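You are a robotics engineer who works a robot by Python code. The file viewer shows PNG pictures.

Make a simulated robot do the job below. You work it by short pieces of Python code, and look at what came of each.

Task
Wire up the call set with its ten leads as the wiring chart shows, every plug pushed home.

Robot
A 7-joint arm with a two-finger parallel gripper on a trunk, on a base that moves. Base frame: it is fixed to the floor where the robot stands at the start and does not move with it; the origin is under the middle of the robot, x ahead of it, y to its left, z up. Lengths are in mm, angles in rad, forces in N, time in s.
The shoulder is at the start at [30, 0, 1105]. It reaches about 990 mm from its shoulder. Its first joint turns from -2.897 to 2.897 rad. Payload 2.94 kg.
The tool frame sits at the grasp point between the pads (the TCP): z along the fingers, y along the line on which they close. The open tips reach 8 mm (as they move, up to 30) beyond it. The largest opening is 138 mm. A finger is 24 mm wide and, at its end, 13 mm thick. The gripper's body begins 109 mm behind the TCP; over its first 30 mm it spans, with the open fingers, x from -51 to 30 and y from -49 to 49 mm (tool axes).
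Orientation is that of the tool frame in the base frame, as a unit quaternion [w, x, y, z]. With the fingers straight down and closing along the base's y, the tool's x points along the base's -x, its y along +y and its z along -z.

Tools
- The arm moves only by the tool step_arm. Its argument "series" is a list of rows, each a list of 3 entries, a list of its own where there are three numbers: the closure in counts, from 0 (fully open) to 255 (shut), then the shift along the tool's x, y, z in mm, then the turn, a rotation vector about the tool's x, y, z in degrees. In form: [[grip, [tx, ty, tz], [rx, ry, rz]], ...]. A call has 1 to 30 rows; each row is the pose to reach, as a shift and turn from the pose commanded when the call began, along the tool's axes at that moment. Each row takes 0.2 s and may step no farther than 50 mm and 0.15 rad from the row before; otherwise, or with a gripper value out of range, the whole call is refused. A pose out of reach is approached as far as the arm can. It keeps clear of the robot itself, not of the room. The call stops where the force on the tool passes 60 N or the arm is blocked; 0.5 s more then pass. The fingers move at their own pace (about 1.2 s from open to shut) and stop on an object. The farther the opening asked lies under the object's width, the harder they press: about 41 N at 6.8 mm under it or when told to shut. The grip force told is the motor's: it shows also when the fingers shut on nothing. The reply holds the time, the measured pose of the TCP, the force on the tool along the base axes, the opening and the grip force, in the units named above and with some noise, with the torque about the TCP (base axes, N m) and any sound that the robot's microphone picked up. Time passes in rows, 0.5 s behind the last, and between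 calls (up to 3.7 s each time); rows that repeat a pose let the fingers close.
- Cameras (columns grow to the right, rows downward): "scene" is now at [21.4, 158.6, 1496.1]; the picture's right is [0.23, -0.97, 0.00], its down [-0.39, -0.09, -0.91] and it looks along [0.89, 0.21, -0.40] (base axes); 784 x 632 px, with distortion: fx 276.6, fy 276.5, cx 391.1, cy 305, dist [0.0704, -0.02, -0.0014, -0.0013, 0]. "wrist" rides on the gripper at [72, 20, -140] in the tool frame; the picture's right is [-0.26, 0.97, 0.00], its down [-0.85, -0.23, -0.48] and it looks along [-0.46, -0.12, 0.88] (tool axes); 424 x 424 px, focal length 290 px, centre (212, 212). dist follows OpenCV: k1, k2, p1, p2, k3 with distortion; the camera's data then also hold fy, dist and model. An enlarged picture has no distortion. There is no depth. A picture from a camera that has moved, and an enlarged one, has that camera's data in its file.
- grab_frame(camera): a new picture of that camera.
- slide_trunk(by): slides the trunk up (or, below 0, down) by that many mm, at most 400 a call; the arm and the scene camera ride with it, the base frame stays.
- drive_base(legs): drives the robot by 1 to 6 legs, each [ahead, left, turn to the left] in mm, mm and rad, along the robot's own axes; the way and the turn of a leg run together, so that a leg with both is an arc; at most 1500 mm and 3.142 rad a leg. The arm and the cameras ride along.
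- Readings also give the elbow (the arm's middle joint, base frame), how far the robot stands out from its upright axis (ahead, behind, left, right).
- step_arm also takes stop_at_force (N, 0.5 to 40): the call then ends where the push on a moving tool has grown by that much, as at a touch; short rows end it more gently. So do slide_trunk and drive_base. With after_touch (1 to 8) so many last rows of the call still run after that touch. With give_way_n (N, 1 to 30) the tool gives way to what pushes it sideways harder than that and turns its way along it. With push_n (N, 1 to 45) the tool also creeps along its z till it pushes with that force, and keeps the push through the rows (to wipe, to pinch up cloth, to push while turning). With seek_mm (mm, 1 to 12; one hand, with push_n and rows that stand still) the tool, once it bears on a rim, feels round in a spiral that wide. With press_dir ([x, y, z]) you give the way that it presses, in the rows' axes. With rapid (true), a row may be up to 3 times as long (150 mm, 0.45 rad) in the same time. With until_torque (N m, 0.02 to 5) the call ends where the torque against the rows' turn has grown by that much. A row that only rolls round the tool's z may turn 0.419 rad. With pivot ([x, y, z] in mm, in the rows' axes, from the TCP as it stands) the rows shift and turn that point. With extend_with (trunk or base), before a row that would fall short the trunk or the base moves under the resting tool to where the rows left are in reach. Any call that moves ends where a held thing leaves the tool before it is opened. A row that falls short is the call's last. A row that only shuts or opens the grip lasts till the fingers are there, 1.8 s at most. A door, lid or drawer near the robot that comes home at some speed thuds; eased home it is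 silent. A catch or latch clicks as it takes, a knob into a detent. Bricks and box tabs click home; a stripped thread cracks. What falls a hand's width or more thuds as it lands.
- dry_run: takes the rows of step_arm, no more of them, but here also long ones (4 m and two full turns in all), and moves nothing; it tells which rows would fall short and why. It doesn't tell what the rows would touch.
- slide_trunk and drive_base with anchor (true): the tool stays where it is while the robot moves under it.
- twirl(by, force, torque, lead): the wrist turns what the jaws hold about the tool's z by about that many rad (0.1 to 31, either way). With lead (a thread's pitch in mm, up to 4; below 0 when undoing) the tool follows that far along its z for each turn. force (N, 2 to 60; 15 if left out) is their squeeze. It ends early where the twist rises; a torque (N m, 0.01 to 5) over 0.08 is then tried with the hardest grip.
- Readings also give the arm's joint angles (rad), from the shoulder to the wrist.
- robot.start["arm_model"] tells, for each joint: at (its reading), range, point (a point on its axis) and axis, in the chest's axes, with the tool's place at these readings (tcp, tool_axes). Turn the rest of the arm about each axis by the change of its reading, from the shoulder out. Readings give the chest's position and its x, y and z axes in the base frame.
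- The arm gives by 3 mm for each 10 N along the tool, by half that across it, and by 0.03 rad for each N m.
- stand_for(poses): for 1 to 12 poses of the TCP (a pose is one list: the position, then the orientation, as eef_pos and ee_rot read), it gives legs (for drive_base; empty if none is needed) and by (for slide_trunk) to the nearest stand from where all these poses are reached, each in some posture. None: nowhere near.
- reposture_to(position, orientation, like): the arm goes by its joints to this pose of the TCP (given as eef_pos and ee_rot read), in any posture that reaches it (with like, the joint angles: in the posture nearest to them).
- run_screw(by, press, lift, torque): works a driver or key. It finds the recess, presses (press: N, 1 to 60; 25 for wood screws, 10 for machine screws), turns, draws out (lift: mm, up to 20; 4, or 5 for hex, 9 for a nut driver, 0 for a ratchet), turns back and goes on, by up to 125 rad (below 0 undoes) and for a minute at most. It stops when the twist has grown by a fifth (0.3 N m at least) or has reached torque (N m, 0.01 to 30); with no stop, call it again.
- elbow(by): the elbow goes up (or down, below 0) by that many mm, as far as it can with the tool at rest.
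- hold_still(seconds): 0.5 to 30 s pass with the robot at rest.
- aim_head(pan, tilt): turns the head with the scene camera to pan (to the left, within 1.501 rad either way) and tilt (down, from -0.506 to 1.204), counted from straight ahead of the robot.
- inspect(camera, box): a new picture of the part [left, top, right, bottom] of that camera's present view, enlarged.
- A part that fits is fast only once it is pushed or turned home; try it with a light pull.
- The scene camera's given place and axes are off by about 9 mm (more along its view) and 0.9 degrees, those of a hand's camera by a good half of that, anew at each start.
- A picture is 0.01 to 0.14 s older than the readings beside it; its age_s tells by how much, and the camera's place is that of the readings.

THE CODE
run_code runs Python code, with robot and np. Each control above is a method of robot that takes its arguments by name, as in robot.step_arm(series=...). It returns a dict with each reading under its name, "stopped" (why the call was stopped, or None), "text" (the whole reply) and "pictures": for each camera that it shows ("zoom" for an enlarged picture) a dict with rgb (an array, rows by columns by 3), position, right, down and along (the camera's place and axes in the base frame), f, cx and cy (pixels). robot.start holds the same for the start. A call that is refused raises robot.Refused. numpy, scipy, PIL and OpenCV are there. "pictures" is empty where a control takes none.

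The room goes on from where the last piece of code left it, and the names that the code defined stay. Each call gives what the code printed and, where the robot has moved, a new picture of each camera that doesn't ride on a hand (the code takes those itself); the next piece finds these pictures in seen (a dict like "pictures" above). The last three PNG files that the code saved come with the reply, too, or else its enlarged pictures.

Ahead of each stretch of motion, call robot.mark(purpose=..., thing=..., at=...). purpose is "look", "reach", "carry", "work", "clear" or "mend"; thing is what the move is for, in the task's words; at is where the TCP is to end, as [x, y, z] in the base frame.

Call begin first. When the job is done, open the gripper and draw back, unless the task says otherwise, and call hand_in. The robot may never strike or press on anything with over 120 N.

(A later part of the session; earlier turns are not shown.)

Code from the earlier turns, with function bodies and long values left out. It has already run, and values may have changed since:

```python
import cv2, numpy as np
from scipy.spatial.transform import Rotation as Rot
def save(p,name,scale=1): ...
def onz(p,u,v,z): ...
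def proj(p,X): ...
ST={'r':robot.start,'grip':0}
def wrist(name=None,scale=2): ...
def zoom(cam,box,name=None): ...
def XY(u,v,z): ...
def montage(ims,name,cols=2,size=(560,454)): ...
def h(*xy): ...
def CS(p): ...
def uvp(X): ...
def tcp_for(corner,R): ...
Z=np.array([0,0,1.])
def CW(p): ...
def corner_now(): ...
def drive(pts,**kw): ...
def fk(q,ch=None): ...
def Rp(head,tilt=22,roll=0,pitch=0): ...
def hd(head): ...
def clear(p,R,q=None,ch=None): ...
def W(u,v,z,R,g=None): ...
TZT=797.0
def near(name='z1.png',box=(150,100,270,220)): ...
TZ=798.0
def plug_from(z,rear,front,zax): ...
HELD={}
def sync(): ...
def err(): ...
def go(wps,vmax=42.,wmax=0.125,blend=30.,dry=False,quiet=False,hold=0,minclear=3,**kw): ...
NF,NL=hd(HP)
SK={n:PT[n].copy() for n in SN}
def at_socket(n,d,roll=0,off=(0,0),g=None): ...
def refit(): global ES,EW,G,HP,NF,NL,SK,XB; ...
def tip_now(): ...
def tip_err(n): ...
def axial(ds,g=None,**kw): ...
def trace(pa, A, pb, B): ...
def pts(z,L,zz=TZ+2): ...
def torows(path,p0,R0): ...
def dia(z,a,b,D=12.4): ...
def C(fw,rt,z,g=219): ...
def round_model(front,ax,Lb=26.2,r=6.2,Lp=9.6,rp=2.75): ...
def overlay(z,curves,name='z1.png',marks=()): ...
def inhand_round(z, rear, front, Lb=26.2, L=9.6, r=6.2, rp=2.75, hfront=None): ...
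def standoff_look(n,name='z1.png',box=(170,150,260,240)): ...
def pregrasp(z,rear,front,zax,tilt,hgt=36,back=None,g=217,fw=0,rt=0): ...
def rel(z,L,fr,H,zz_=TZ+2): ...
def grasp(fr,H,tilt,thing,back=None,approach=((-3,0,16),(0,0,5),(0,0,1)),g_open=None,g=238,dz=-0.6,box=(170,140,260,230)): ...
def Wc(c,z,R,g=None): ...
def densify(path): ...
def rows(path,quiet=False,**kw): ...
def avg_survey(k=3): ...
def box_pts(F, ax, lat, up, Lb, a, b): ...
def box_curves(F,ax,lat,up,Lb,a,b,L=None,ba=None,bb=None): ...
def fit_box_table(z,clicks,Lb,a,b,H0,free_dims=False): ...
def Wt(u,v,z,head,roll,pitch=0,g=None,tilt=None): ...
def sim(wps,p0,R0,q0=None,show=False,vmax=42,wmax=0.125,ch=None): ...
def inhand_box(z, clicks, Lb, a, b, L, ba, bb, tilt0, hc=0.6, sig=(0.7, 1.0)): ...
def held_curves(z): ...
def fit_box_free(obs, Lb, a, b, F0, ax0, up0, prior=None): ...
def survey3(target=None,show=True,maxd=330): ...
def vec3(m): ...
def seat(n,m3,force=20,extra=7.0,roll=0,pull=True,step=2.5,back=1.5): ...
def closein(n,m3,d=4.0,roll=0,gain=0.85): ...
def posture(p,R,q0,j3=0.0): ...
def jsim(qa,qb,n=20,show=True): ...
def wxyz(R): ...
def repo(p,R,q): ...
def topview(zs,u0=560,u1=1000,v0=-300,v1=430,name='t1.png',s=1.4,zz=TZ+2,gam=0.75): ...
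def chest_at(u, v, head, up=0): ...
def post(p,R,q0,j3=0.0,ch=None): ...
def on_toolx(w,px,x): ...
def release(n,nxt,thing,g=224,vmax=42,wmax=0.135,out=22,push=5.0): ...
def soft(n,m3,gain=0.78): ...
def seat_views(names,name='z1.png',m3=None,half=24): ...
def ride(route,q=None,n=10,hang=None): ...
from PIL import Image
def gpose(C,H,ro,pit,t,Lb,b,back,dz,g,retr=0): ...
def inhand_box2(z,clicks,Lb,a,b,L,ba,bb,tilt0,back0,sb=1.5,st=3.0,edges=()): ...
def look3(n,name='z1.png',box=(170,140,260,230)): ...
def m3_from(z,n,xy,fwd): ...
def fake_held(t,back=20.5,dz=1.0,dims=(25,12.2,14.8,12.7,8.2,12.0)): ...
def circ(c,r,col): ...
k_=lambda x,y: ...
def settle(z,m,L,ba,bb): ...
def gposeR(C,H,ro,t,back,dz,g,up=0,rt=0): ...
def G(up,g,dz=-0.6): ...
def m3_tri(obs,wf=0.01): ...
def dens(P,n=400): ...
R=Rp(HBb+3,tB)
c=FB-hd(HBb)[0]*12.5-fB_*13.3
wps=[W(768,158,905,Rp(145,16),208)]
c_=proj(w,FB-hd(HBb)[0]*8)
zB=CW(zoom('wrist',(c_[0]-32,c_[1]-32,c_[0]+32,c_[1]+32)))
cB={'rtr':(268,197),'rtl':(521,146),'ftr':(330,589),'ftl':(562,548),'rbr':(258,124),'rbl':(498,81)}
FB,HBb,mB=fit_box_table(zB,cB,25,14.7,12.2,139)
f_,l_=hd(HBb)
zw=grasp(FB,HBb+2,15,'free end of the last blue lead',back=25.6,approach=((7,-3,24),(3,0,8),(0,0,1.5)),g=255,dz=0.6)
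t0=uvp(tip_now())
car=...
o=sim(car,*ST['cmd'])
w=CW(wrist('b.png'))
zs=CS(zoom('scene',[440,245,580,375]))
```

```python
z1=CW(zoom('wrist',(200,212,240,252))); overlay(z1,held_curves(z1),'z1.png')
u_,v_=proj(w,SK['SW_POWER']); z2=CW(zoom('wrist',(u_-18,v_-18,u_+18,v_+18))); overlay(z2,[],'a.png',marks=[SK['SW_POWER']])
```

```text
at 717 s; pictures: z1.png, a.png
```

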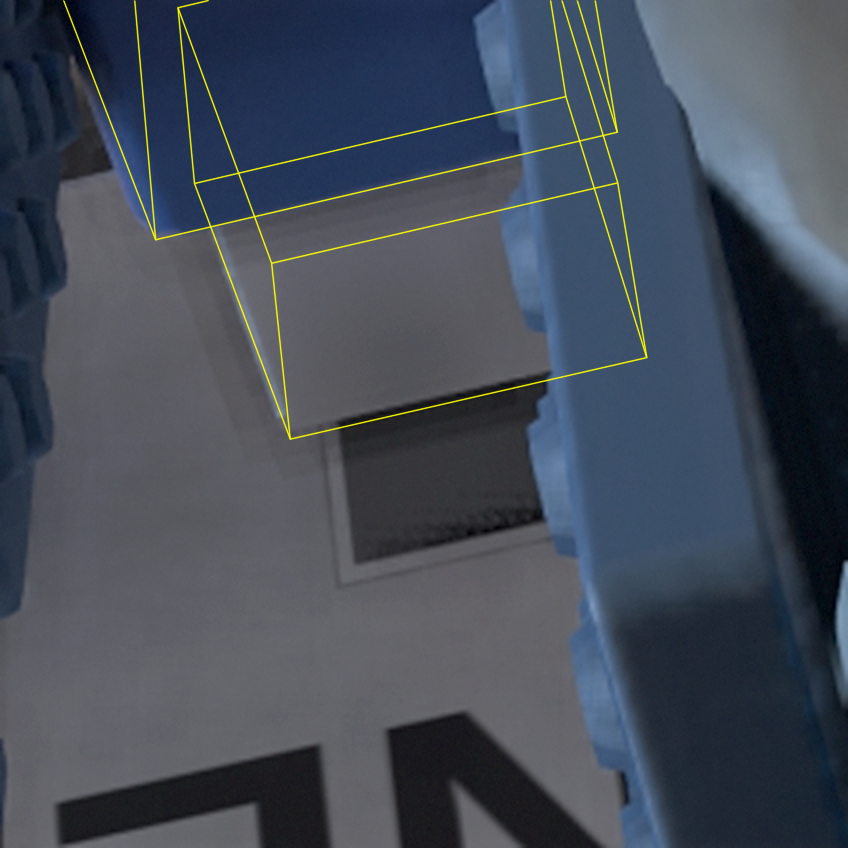

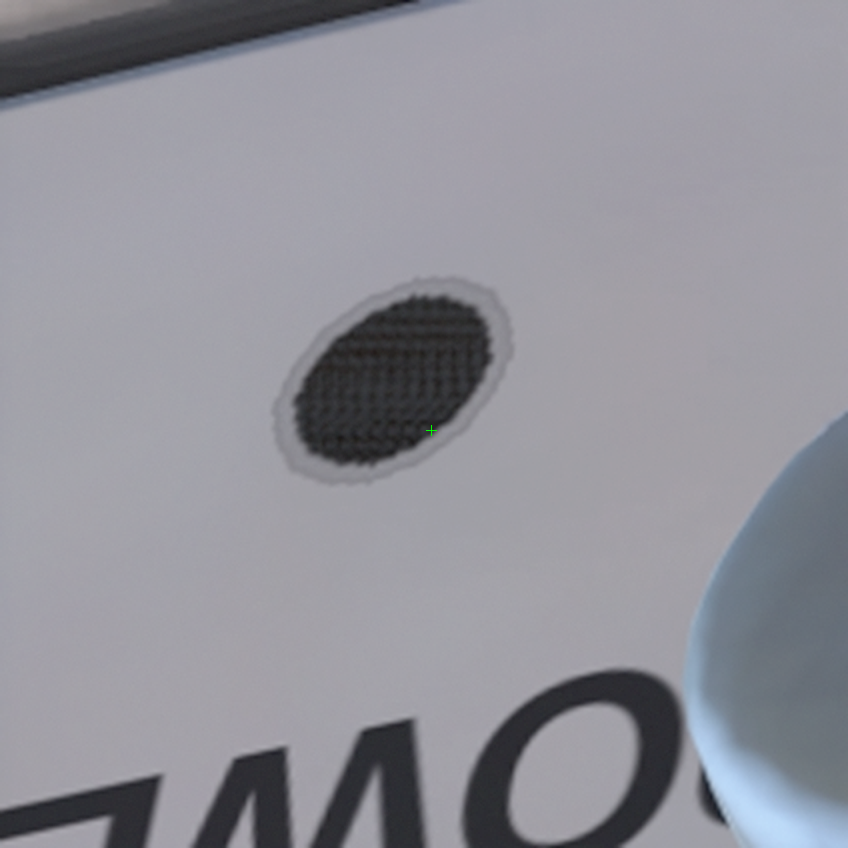

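```python
SK['_Lc']=SK['SW_LINE']-NL*6.6+Z*4.6
m3=m3_tri([(z1,'_Lc',(355,565)),(z2,'SW_POWER',(393,380))],0.001); e=tip_err('SW_LINE')-m3; print(m3.round(2),e.round(2))
assert np.abs(e[1:]).max()<1.6
ok=seat('SW_LINE',soft('SW_LINE',m3,0.7),force=24,extra=8.5,back=2.0)
z=CW(zoom('wrist',(170,150,265,245))); overlay(z,held_curves(z),'z1.png')
```

```text
{'_Lc': 0.07, 'SW_POWER': 0.07}
[-1.87 -0.49 -0.82] [-5.55 -1.34 -0.59]
t 719.9 F uvz [12.7  1.9 -0.9] T [0.11, -0.26, 0.0] open 15.6 gf 40.6 J [-0.396, 0.922, -0.393, 1.318, 0.414, 0.735, -0.136] stopped None
   >> heard: snap
pushed: tip [13.94  0.31 -0.59] SNAP
t 721.0 F uvz [-5.8  0.3 -2.8] T [0.04, 0.05, -0.03] open 15.6 gf 40.6 J [-0.405, 0.899, -0.389, 1.365, 0.417, 0.682, -0.14] stopped None
pulled: tip [13.69  1.25 -0.59] force along 5.8
at 721 s; pictures: scene, z1.png
```

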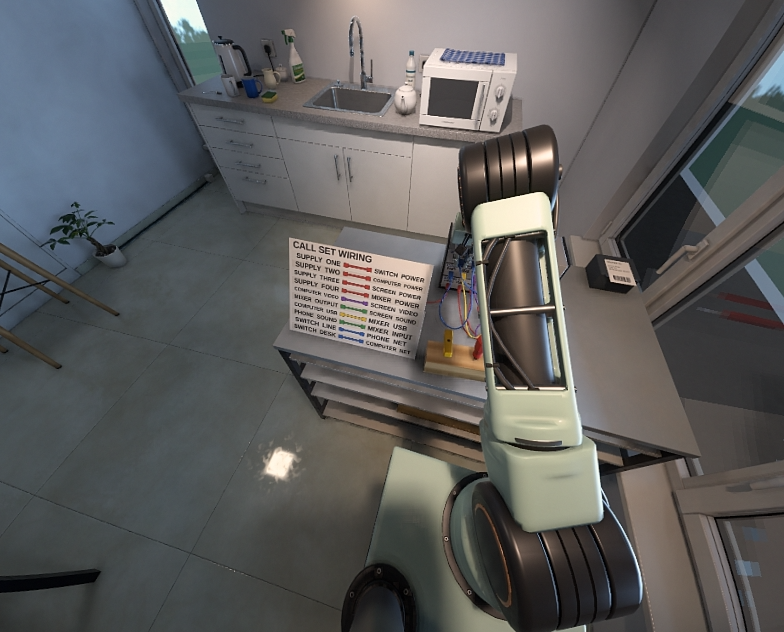

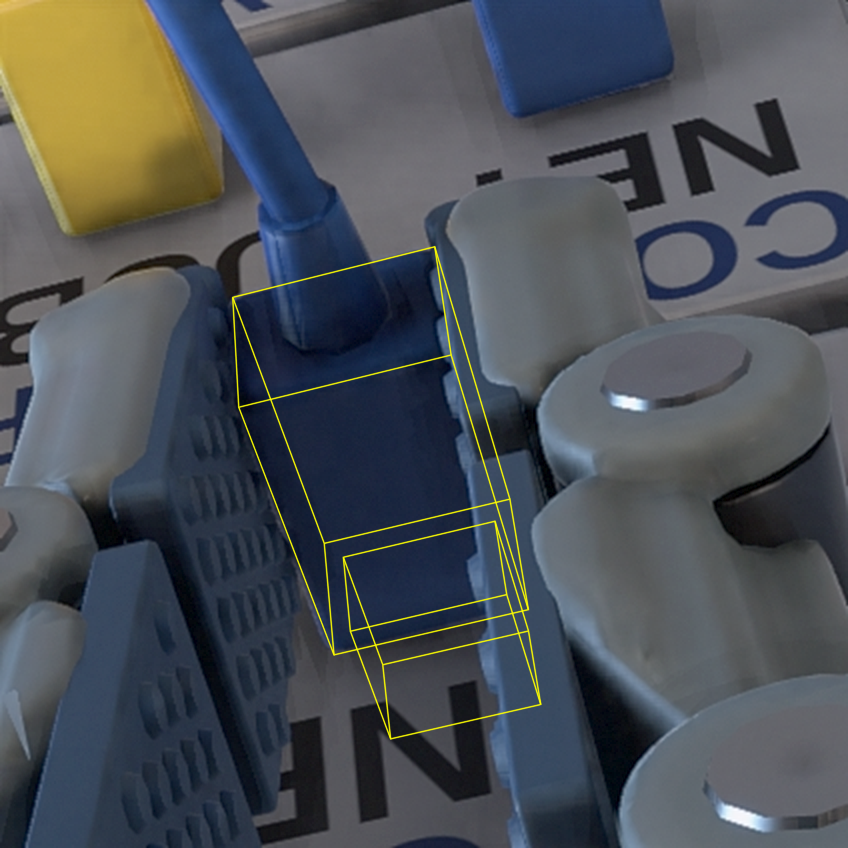

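```python
pc,Rc=ST['cmd']
nxt=[W(650,-230,1005,Rp(186,15),212),W(682,-208,1045,Rp(212,13),215)]
o1=sim(nxt,pc-Rc.apply([0,0,22]),Rc); print(o1)
st=(1298,-470,180); tr=ride([st],q=o1['q']); ch=chest_at(*st); p_,R_,_,_=fk(np.array(o1['q']),ch); R_=Rot.from_matrix(R_)
for H,t in ((243,14),(250,14),(256,14),(250,11)):
    wps=[W(655,-552,900,Rp(H,t),215),W(662,-553,797,Rp(H,t),215)]
    print(H,t,sim(wps,p_,R_,q0=o1['q'],ch=ch))
```

```text
{'n': 6, 'lim': 1.11, 'dq': 0.13, 'tot': 1.3, 'em': 0.0, 'cl': {}, 'q': array([-0.25,  0.66, -0.24,  1.45,  0.34,  0.86, -0.68]), 'elbow': array([1050., -182., 1488.])}
end [1298. -470.] tool [654.0, -550.0]
{'chart': 74, 'stack': 89, 'block': 276, 'red': 202, 'yel': 216, 'printer': 492, 'window': 545, 'table': 276, 'base-table': 26}
243 14 {'n': 9, 'lim': 0.94, 'dq': 0.13, 'tot': 2.1, 'em': 0.0, 'cl': {'chart': (13, 'cam', 4)}, 'q': array([-0.03,  1.12,  0.03,  1.37,  0.36,  0.56, -1.35]), 'elbow': array([ 928., -480., 1351.])}
250 14 {'n': 9, 'lim': 0.93, 'dq': 0.14, 'tot': 2.2, 'em': 0.0, 'cl': {'chart': (21, 'cam', 4)}, 'q': array([-0.02,  1.13,  0.05,  1.34,  0.33,  0.6 , -1.45]), 'elbow': array([ 926., -475., 1346.])}
256 14 {'n': 10, 'lim': 0.91, 'dq': 0.14, 'tot': 2.3, 'em': 0.0, 'cl': {'chart': (29, 'cam', 4)}, 'q': array([-0.01,  1.15,  0.06,  1.31,  0.3 ,  0.64, -1.54]), 'elbow': array([ 924., -471., 1342.])}
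250 11 {'n': 9, 'lim': 0.92, 'dq': 0.13, 'tot': 2.1, 'em': 0.0, 'cl': {'chart': (26, 'cam', 4)}, 'q': array([-0.07,  1.14,  0.01,  1.31,  0.29,  0.63, -1.38]), 'elbow': array([ 926., -491., 1344.])}
at 721 s; pictures: none, as the robot has not moved
```

```python
r=release('SW_LINE',nxt,'free end of the last red lead',g=212,push=7.5)
w=CW(wrist('b.png')); seat_views(['SW_LINE','SW_DESK','CO_NET','CO_USB','CO_VIDEO','CO_POWER'],'a.png')
```

```text
rows 13 clear {'chart': (42, 'cam', 2), 'stack': (8, 'finger', 0)} limit margin 1.11 ikerr 0.000 q end [-0.25  0.66 -0.24  1.45  0.34  0.86 -0.68] elbow [1049.5 -181.4 1488.2]
t 724.2 F uvz [-0.3 -0.3 -0.4] T [0.0, 0.01, 0.02] open 22.7 gf 0.1 J [-0.251, 0.668, -0.257, 1.44, 0.349, 0.876, -0.686] stopped None
(array([-2.4,  1.2,  1. ]), array([-0.06, -0.14,  0.31]))
panel offset fwd,left,up [ 0.   -1.3  -1.25] {'SW_POWER': 0.0}
at 724 s; pictures: scene, b.png, a.png
```

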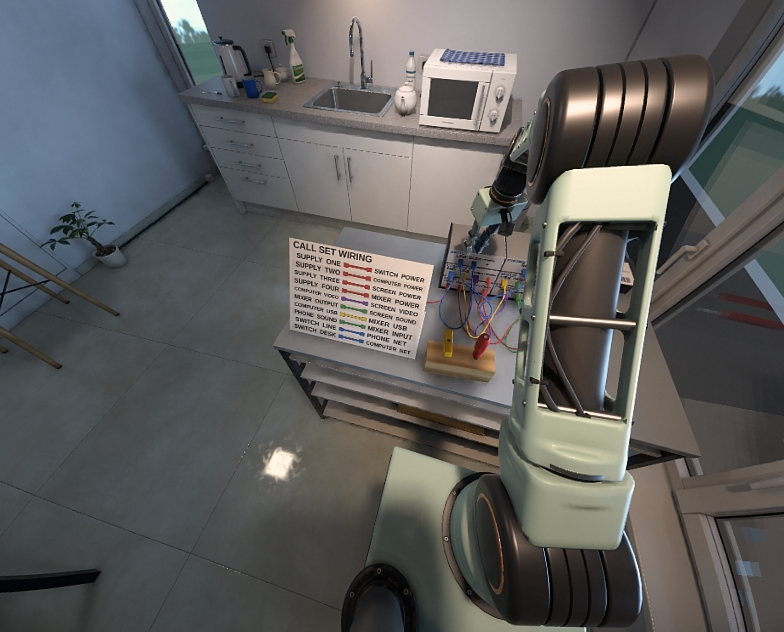

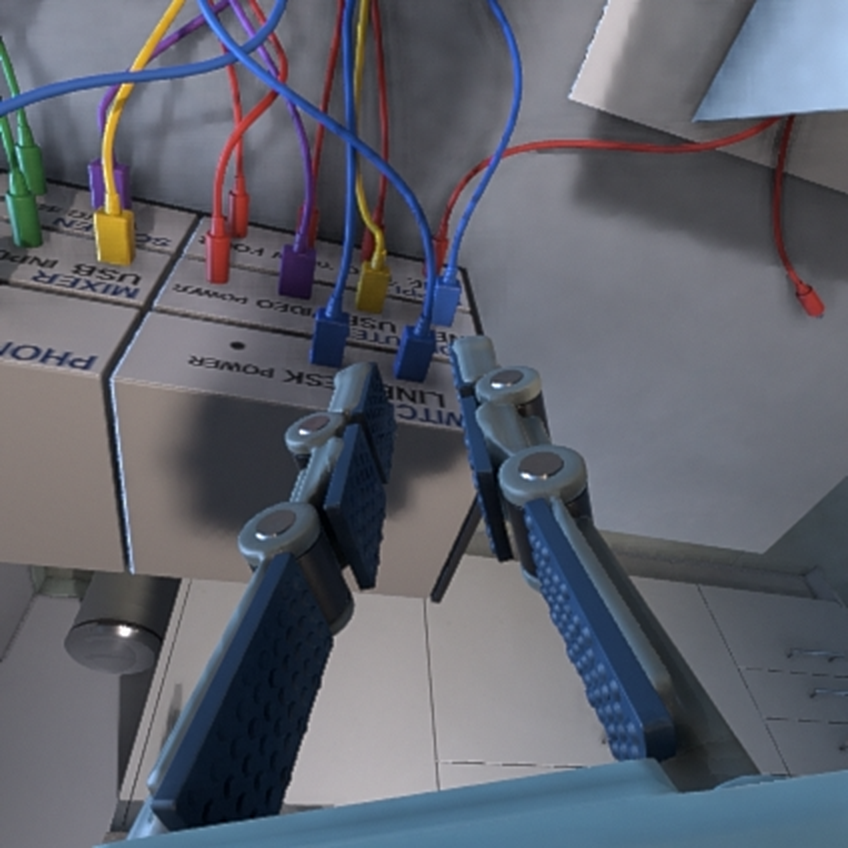

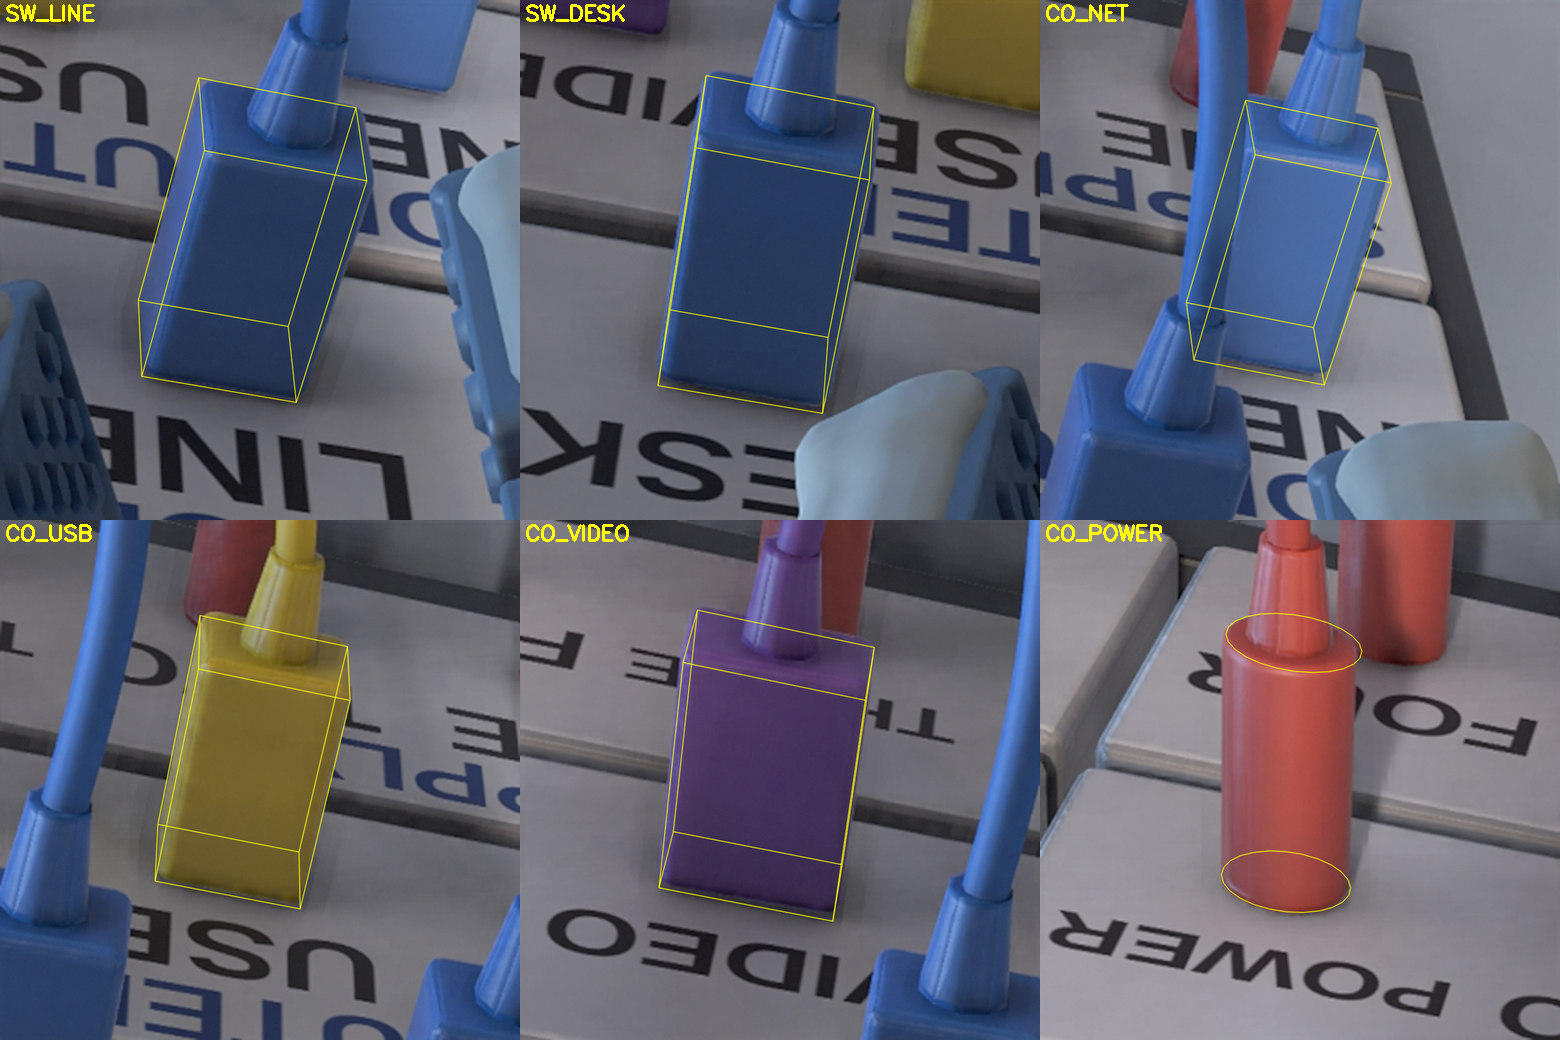

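```python
st=(1298,-470,180); tr=ride([st])
robot.mark(purpose='reach',thing='free end of the last red lead',at=list(XY(tr[-1][0],tr[-1][1],1075)))
r=drive([st]); sync(); print(uvp(corner_now()))
w=CW(wrist('b.png')); c_=proj(w,XY(657,-565,804)); print(c_); c_=np.clip(c_,28,396)
zr=CW(zoom('wrist',(c_[0]-28,c_[1]-28,c_[0]+28,c_[1]+28))); montage([zr],'z1.png',1,(848,848))
```

```text
end [1298. -470.] tool [657.0, -546.0]
{'chart': 73, 'stack': 90, 'block': 275, 'red': 203, 'yel': 215, 'printer': 490, 'window': 546, 'table': 277, 'base-table': 26}
t 727.8 F uvz [ 0.5 -0.2  0.4] T [-0.02, 0.0, -0.01] open 22.7 gf 0.1 J [-0.253, 0.67, -0.258, 1.438, 0.349, 0.878, -0.682] stopped None
[1295.8 -470.2 -180.1] [674.0, 283.0, 283.0, 283.0]
[ 655.9 -546.6 1046.5]
[210.0841  71.3828]
at 728 s; pictures: scene, b.png, z1.png
```

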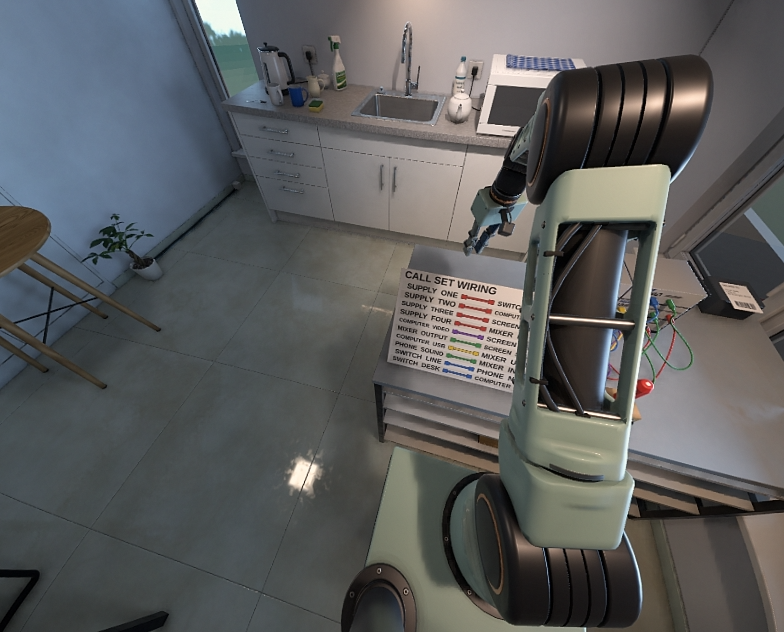

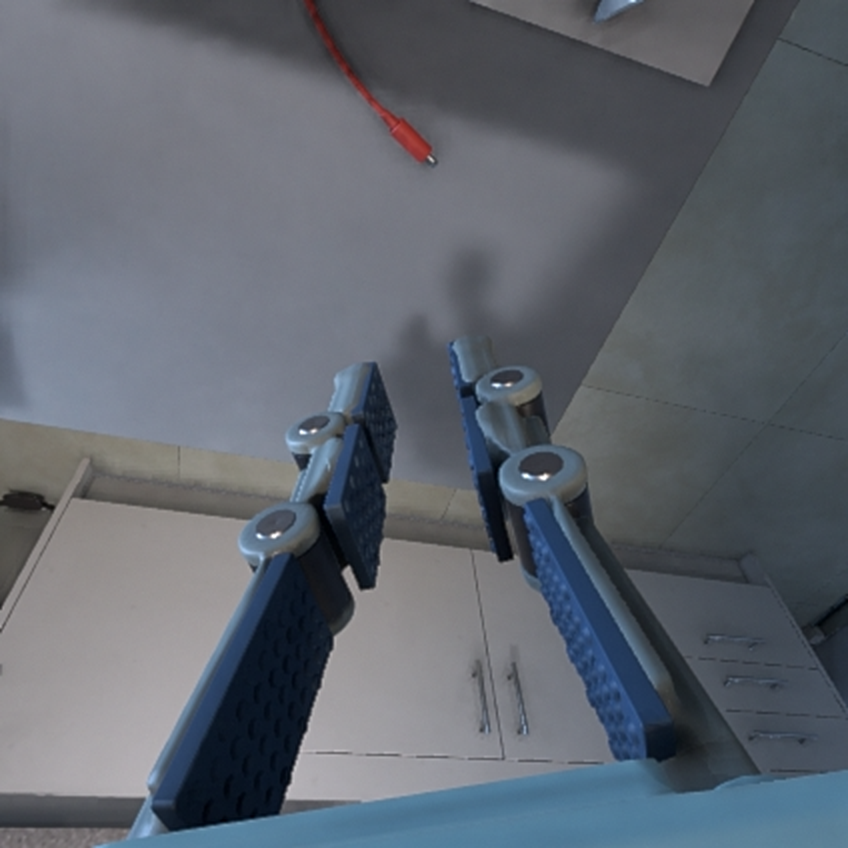

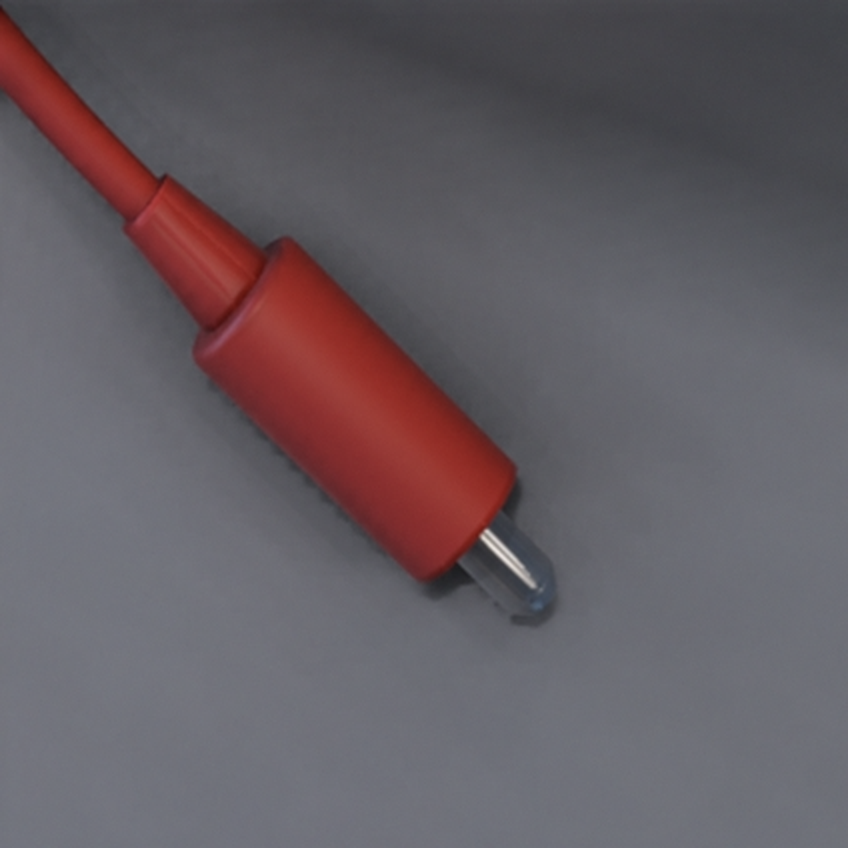

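```python
fr,H=plug_from(zr,(241,296),(469,524),TZ+6.2); Hh=H+6; tR=15
f_,l_=hd(Hh); R=Rp(Hh,tR); c=fr-hd(H)[0]*12.85-f_*12.2; c[2]=TZT+32; pre=(tcp_for(c,R),R,213)
wps=[W(638,-552,975,Rp(240,11),213),W(642,-552,900,Rp(Hh+2,12),213),pre]
o=sim(wps,*ST['cmd']); print(o)
robot.mark(purpose='reach',thing='free end of the last red lead',at=list(tcp_for(c-Z*32,R)))
r=go(wps,vmax=38,hold=1,minclear=12); print(err())
zr=near('z1.png',(165,110,255,200))
```

```text
rear [ 662.7 -547.5  804.2] front [ 651.  -570.6  804.2] len 25.9 head 243.2
{'n': 9, 'lim': 0.99, 'dq': 0.13, 'tot': 2.4, 'em': 0.0, 'cl': {'chart': (44, 'cam', 5)}, 'q': array([ 0.  ,  1.07,  0.04,  1.37,  0.35,  0.63, -1.47]), 'elbow': array([ 937., -471., 1369.])}
rows 11 clear {'chart': (44, 'cam', 6), 'table': (58, 'finger', 9)} limit margin 0.99 ikerr 0.000 q end [ 0.    1.07  0.04  1.37  0.35  0.63 -1.47] elbow [ 936.6 -471.3 1368.9]
t 730.2 F uvz [-0.6  0.5  0.1] T [0.01, -0.01, -0.01] open 22.7 gf 0.1 J [-0.01, 1.065, 0.035, 1.372, 0.349, 0.637, -1.454] stopped None
(array([ 0.5, -0.9,  0.9]), array([-0.05,  0.33, -0.  ]))
at 730 s; pictures: scene, z1.png
```

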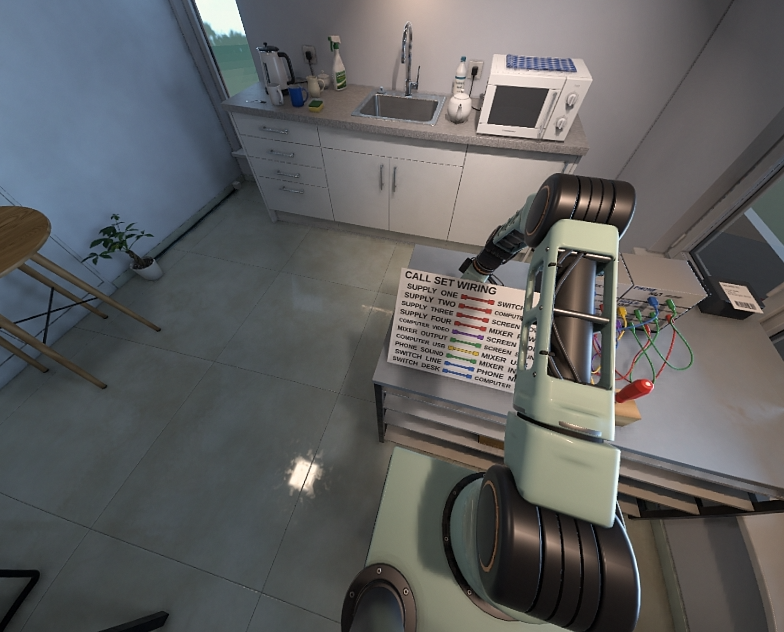

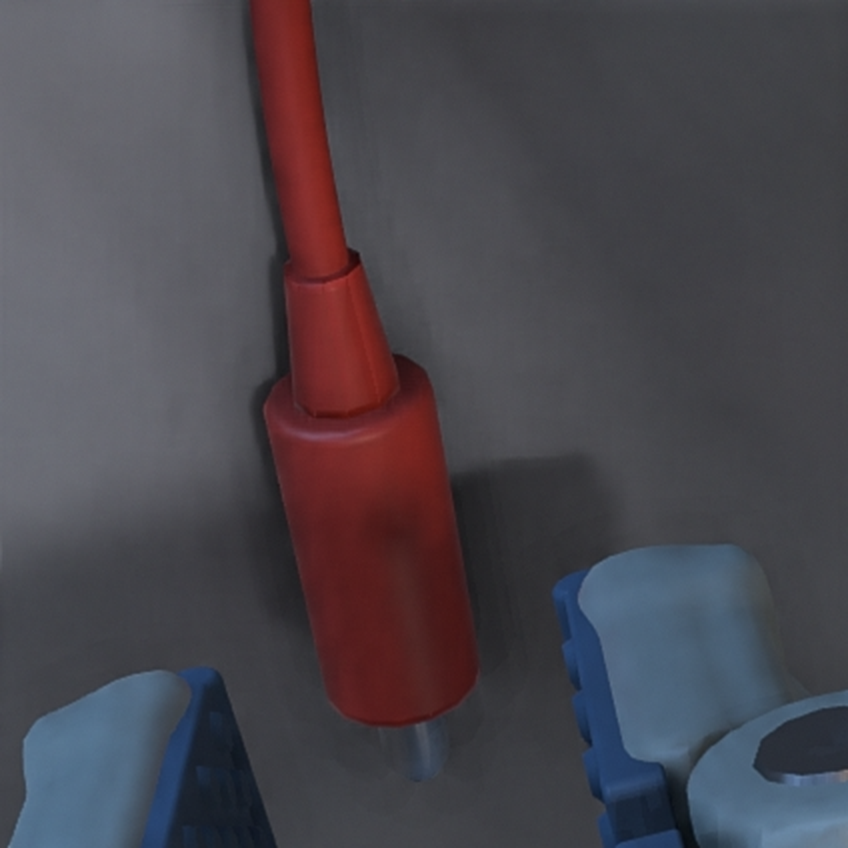

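```python
fr,H=plug_from(zr,(347,395),(403,680),TZ+6.2)
f_,l_=hd(H+3); R=Rp(H+3,16); c=fr-f_*24.6; c[2]=TZT; q,_=post(tcp_for(c,R),R,ST['r']['joint angles'],0.04); print({k:v for k,v in clear(tcp_for(c,R),R,q).items() if v[0]<60})
zw=grasp(fr,H+3,16,'free end of the last red lead',back=24.6,approach=((-1,0,16),(0,0,5),(0,0,1)))
```

```text
rear [ 661.9 -546.1  804.2] front [ 650.2 -569.3  804.2] len 26.0 head 243.2
{'chart': (32, 'j6'), 'table': (26, 'finger')}
t 732.5 F uvz [ 0.1 -1.3  5.4] T [-0.01, -0.05, 0.02] open 12.6 gf 14.0 J [0.024, 1.129, 0.065, 1.361, 0.377, 0.569, -1.463] stopped None
   >> mean force: [1.26, -0.49, 5.89]
corner [ 660.2 -546.5  798.8] want [ 660.1 -546.8  796.4] (array([ 0.6, -0.3,  3.2]), array([ 0.08, -0.27,  0.08]))
at 733 s; pictures: scene, z1.png
```

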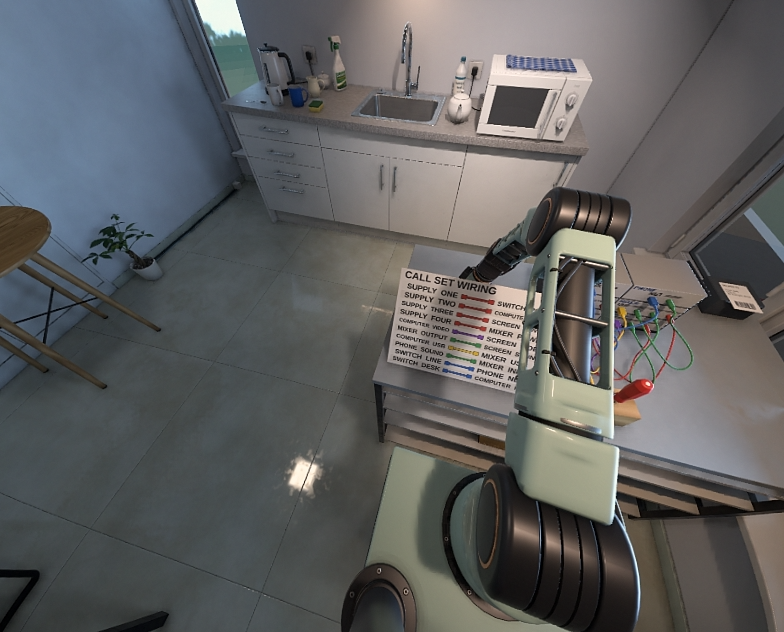

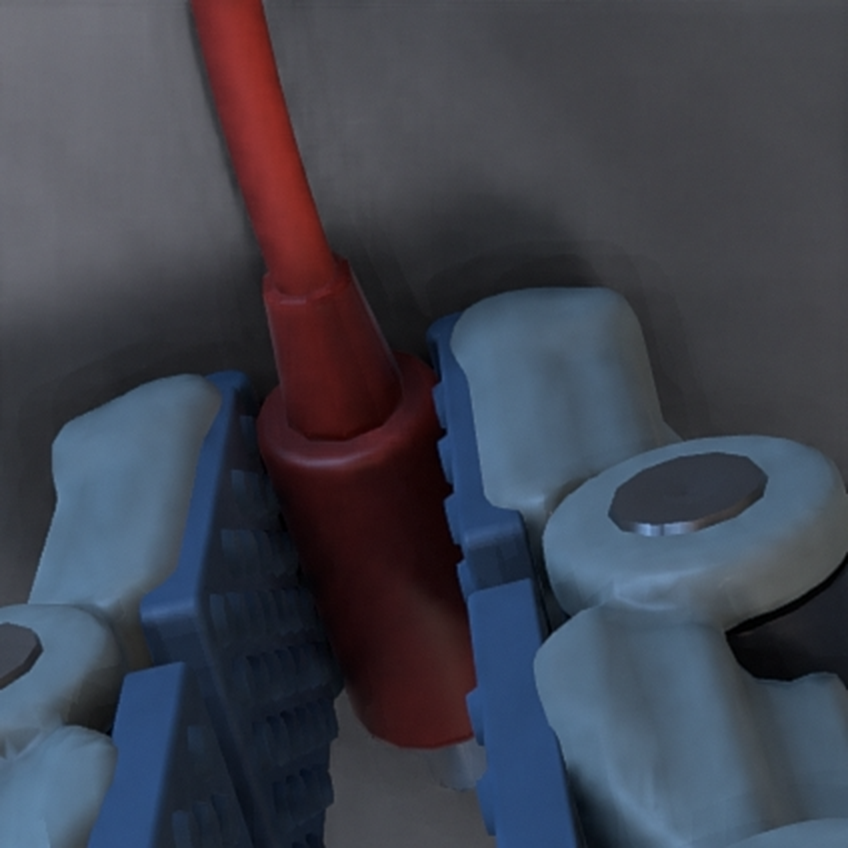

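```python
inhand_round(zw,(350,412),(436,688),Lb=25.7,L=9.6,rp=2.75); overlay(zw,held_curves(zw),'a.png')
sync(); t0=uvp(tip_now()); print(t0)
car=[Wt(t0[0]-10,t0[1]+6,t0[2]+50,246,0),Wt(622,-540,965,240,0,-3),Wt(640,-400,1045,210,0),Wt(660,-230,1055,188,0),at_socket('SW_POWER',30,off=(0,62)),at_socket('SW_POWER',14,off=(0,14)),at_socket('SW_POWER',9)]
o=sim(car,*ST['cmd']); print(o); assert o['lim']>0.1 and o['dq']<0.35 and all(v[0]>12 for v in o['cl'].values())
robot.mark(purpose='carry',thing='red plug to SWITCH POWER',at=list(car[-1][0]))
r=go(car,vmax=38,hold=2); print(err())
w=CW(wrist('b.png'))
z1=CW(zoom('wrist',(192,200,244,252))); overlay(z1,held_curves(z1),'z1.png',marks=[SK['SW_POWER']]); print(tip_err('SW_POWER'))
```

```text
tool y -0.33 0.21
[-24.6592   0.      33.7509] tilt 15.9
[ 645.5 -579.6  805.5]
{'n': 17, 'lim': 0.97, 'dq': 0.12, 'tot': 3.6, 'em': 0.0, 'cl': {'chart': (28, 'cam', 2)}, 'q': array([ 0.38,  1.01, -0.31,  1.12,  0.55,  0.86, -0.89]), 'elbow': array([ 973., -340., 1389.])}
rows 21 clear {'chart': (28, 'cam', 3), 'stack': (28, 'finger', 18), 'table': (45, 'finger', 0)} limit margin 0.97 ikerr 0.000 q end [ 0.38  1.01 -0.31  1.12  0.54  0.86 -0.89] elbow [ 973.4 -340.4 1389.3]
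t 737.0 F uvz [-0.3 -0.4  0.4] T [0.03, 0.0, 0.04] open 12.6 gf 13.9 J [0.377, 1.007, -0.302, 1.127, 0.529, 0.853, -0.878] stopped None
   >> mean force: [-0.06, 0.06, -0.84]
(array([-0.7,  0.2, -3.5]), array([ 0.37,  0.32, -0.27]))
[-8.44 -0.34 -3.7 ]
at 737 s; pictures: scene, a.png, b.png, z1.png
```

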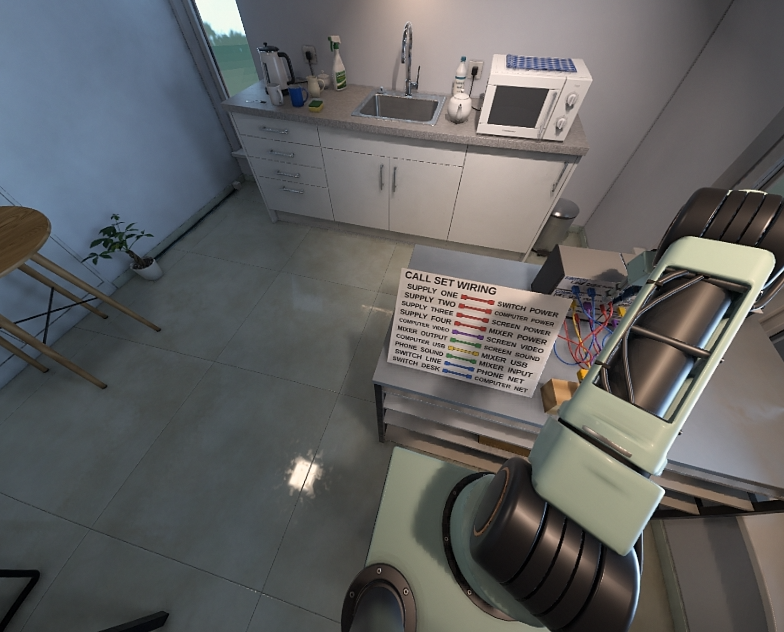

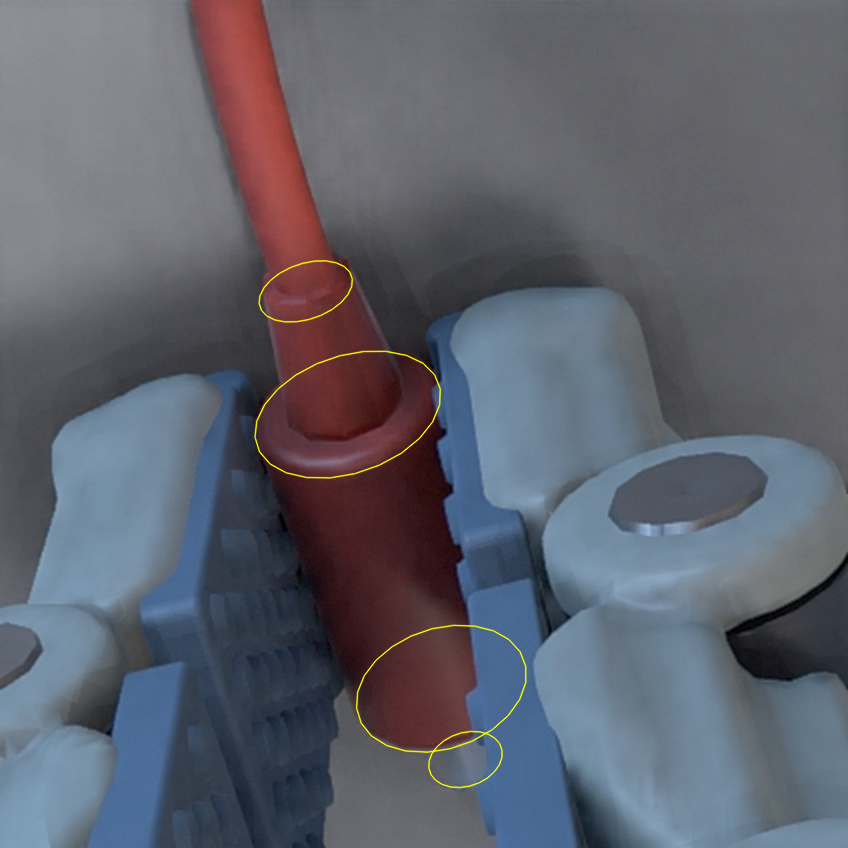

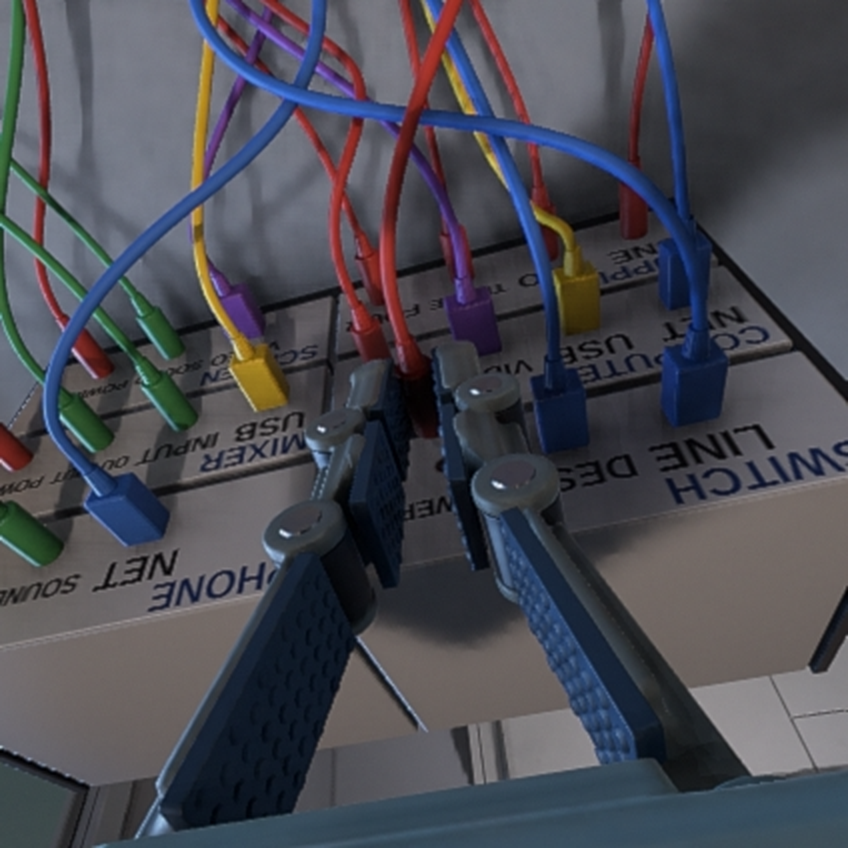

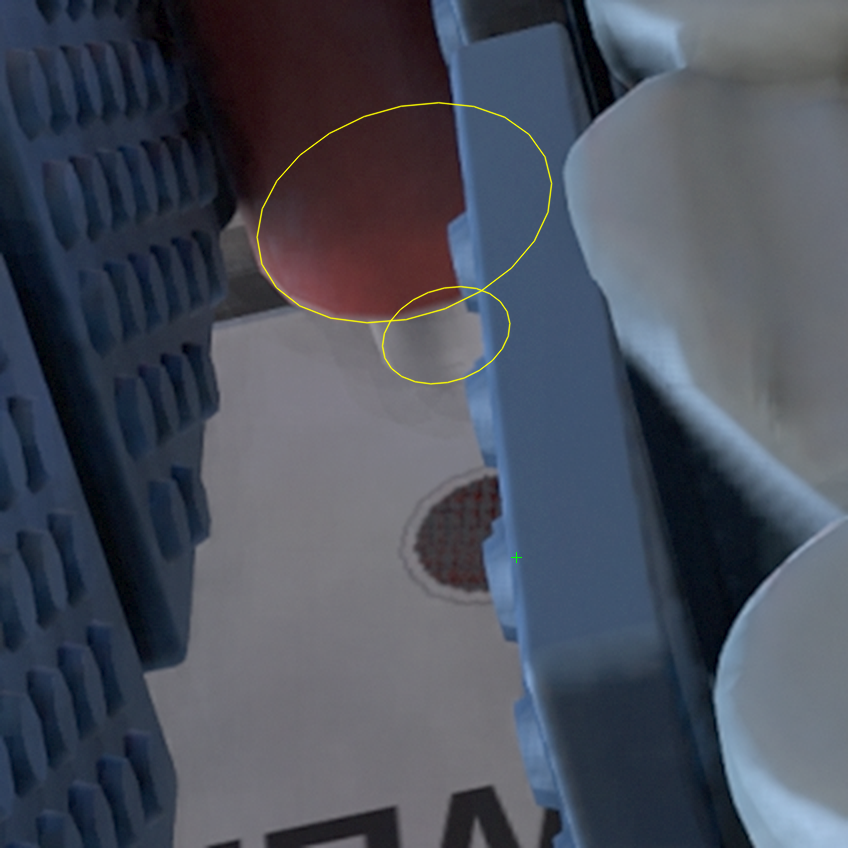

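```python
import inspect as _i
print(HELD)
print(tip_err('SW_POWER'))
```

```text
{'tip': array([-24.6592,   0.    ,  33.7509]), 'L': 9.6, 'tilt': 15.855995437810234, 'ax': array([-0.962 ,  0.    ,  0.2732]), 'kind': 'round', 'dims': (25.7, 6.2, 9.6, 2.75)}
[-8.44 -0.34 -3.7 ]
at 737 s; pictures: none, as the robot has not moved
```

```python
z1=CW(zoom('wrist',(192,200,244,252)))
overlay(z1,held_curves(z1),'a.png',marks=[SK['SW_POWER']+vec3([-1.2,0,0])])
Image.fromarray(z1['rgb']).save('b.png')
print(z1['rgb'].shape, tip_err('SW_POWER'))
print(m3_from(z1,'SW_POWER',(487,532),-1.2))
w=wrist(); Image.fromarray(w['rgb']).resize((848,848),Image.LANCZOS).save('c.png')
```

```text
(424, 424, 3) [-8.44 -0.34 -3.7 ]
[-1.2    -0.9322 -0.6776]
at 737 s; pictures: a.png, b.png, c.png
```

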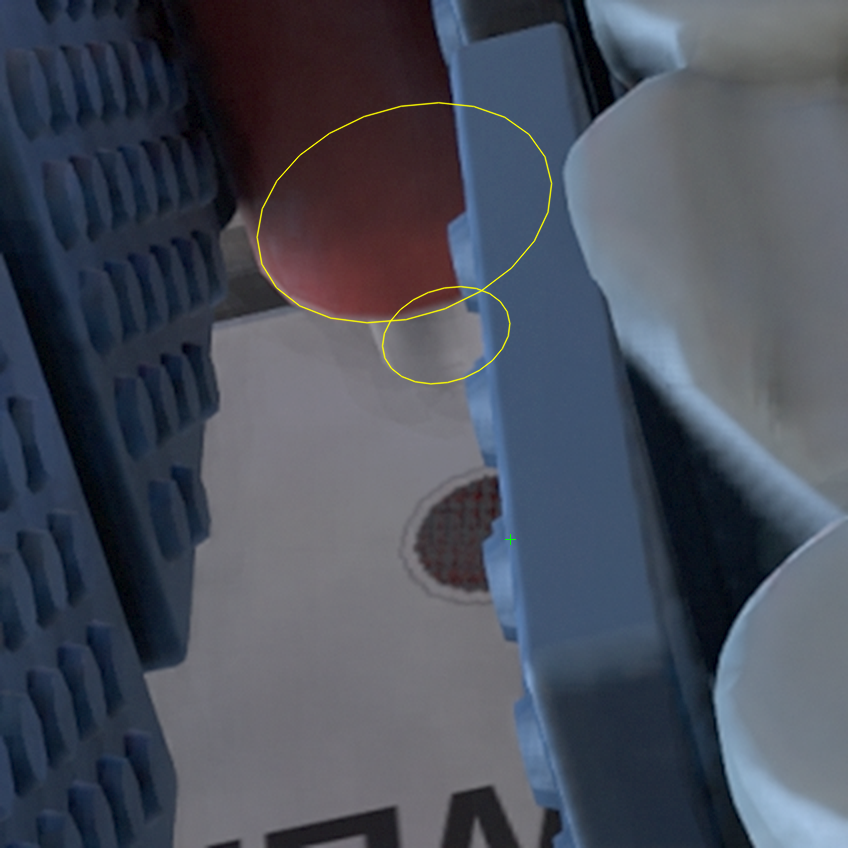

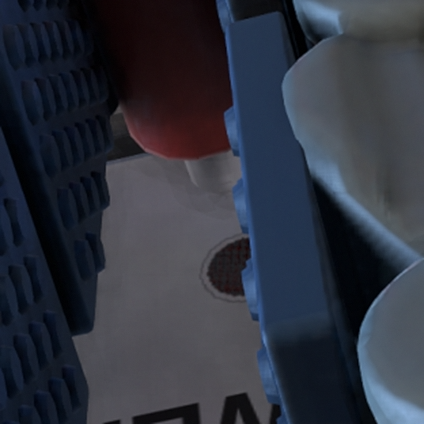

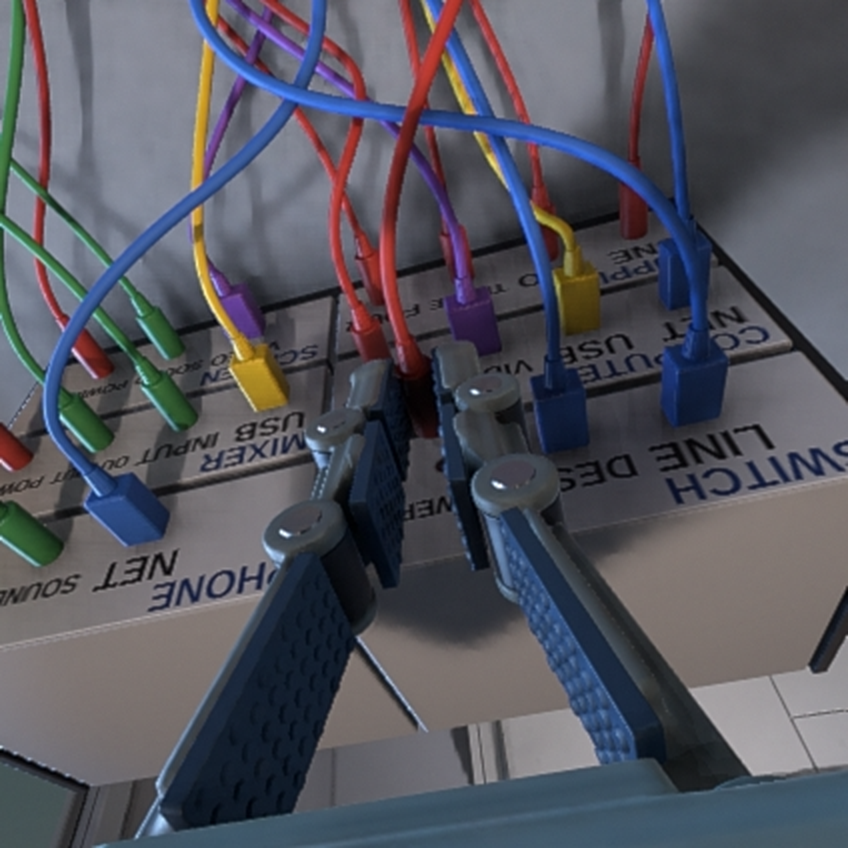

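```python
HELD['tip']=HELD['tip']+np.array([0,-0.25,0])
m3=m3_from(z1,'SW_POWER',(487,532),-1.2); print(m3, tip_err('SW_POWER')-m3)
_l3=look3
look3=lambda n:None
closein('SW_POWER',m3,d=4.5,gain=0.82)
look3=_l3
z2=CW(zoom('wrist',(192,200,244,252)))
overlay(z2,held_curves(z2),'a.png',marks=[SK['SW_POWER']+vec3(m3)])
print(tip_err('SW_POWER'),tip_err('SW_POWER')-m3)
```

```text
[-1.2    -0.9322 -0.6776] [-7.24    0.3422 -3.0124]
[-4.25 -0.12  1.09] [-3.05    0.8122  1.7676]
at 738 s; pictures: scene, a.png
```

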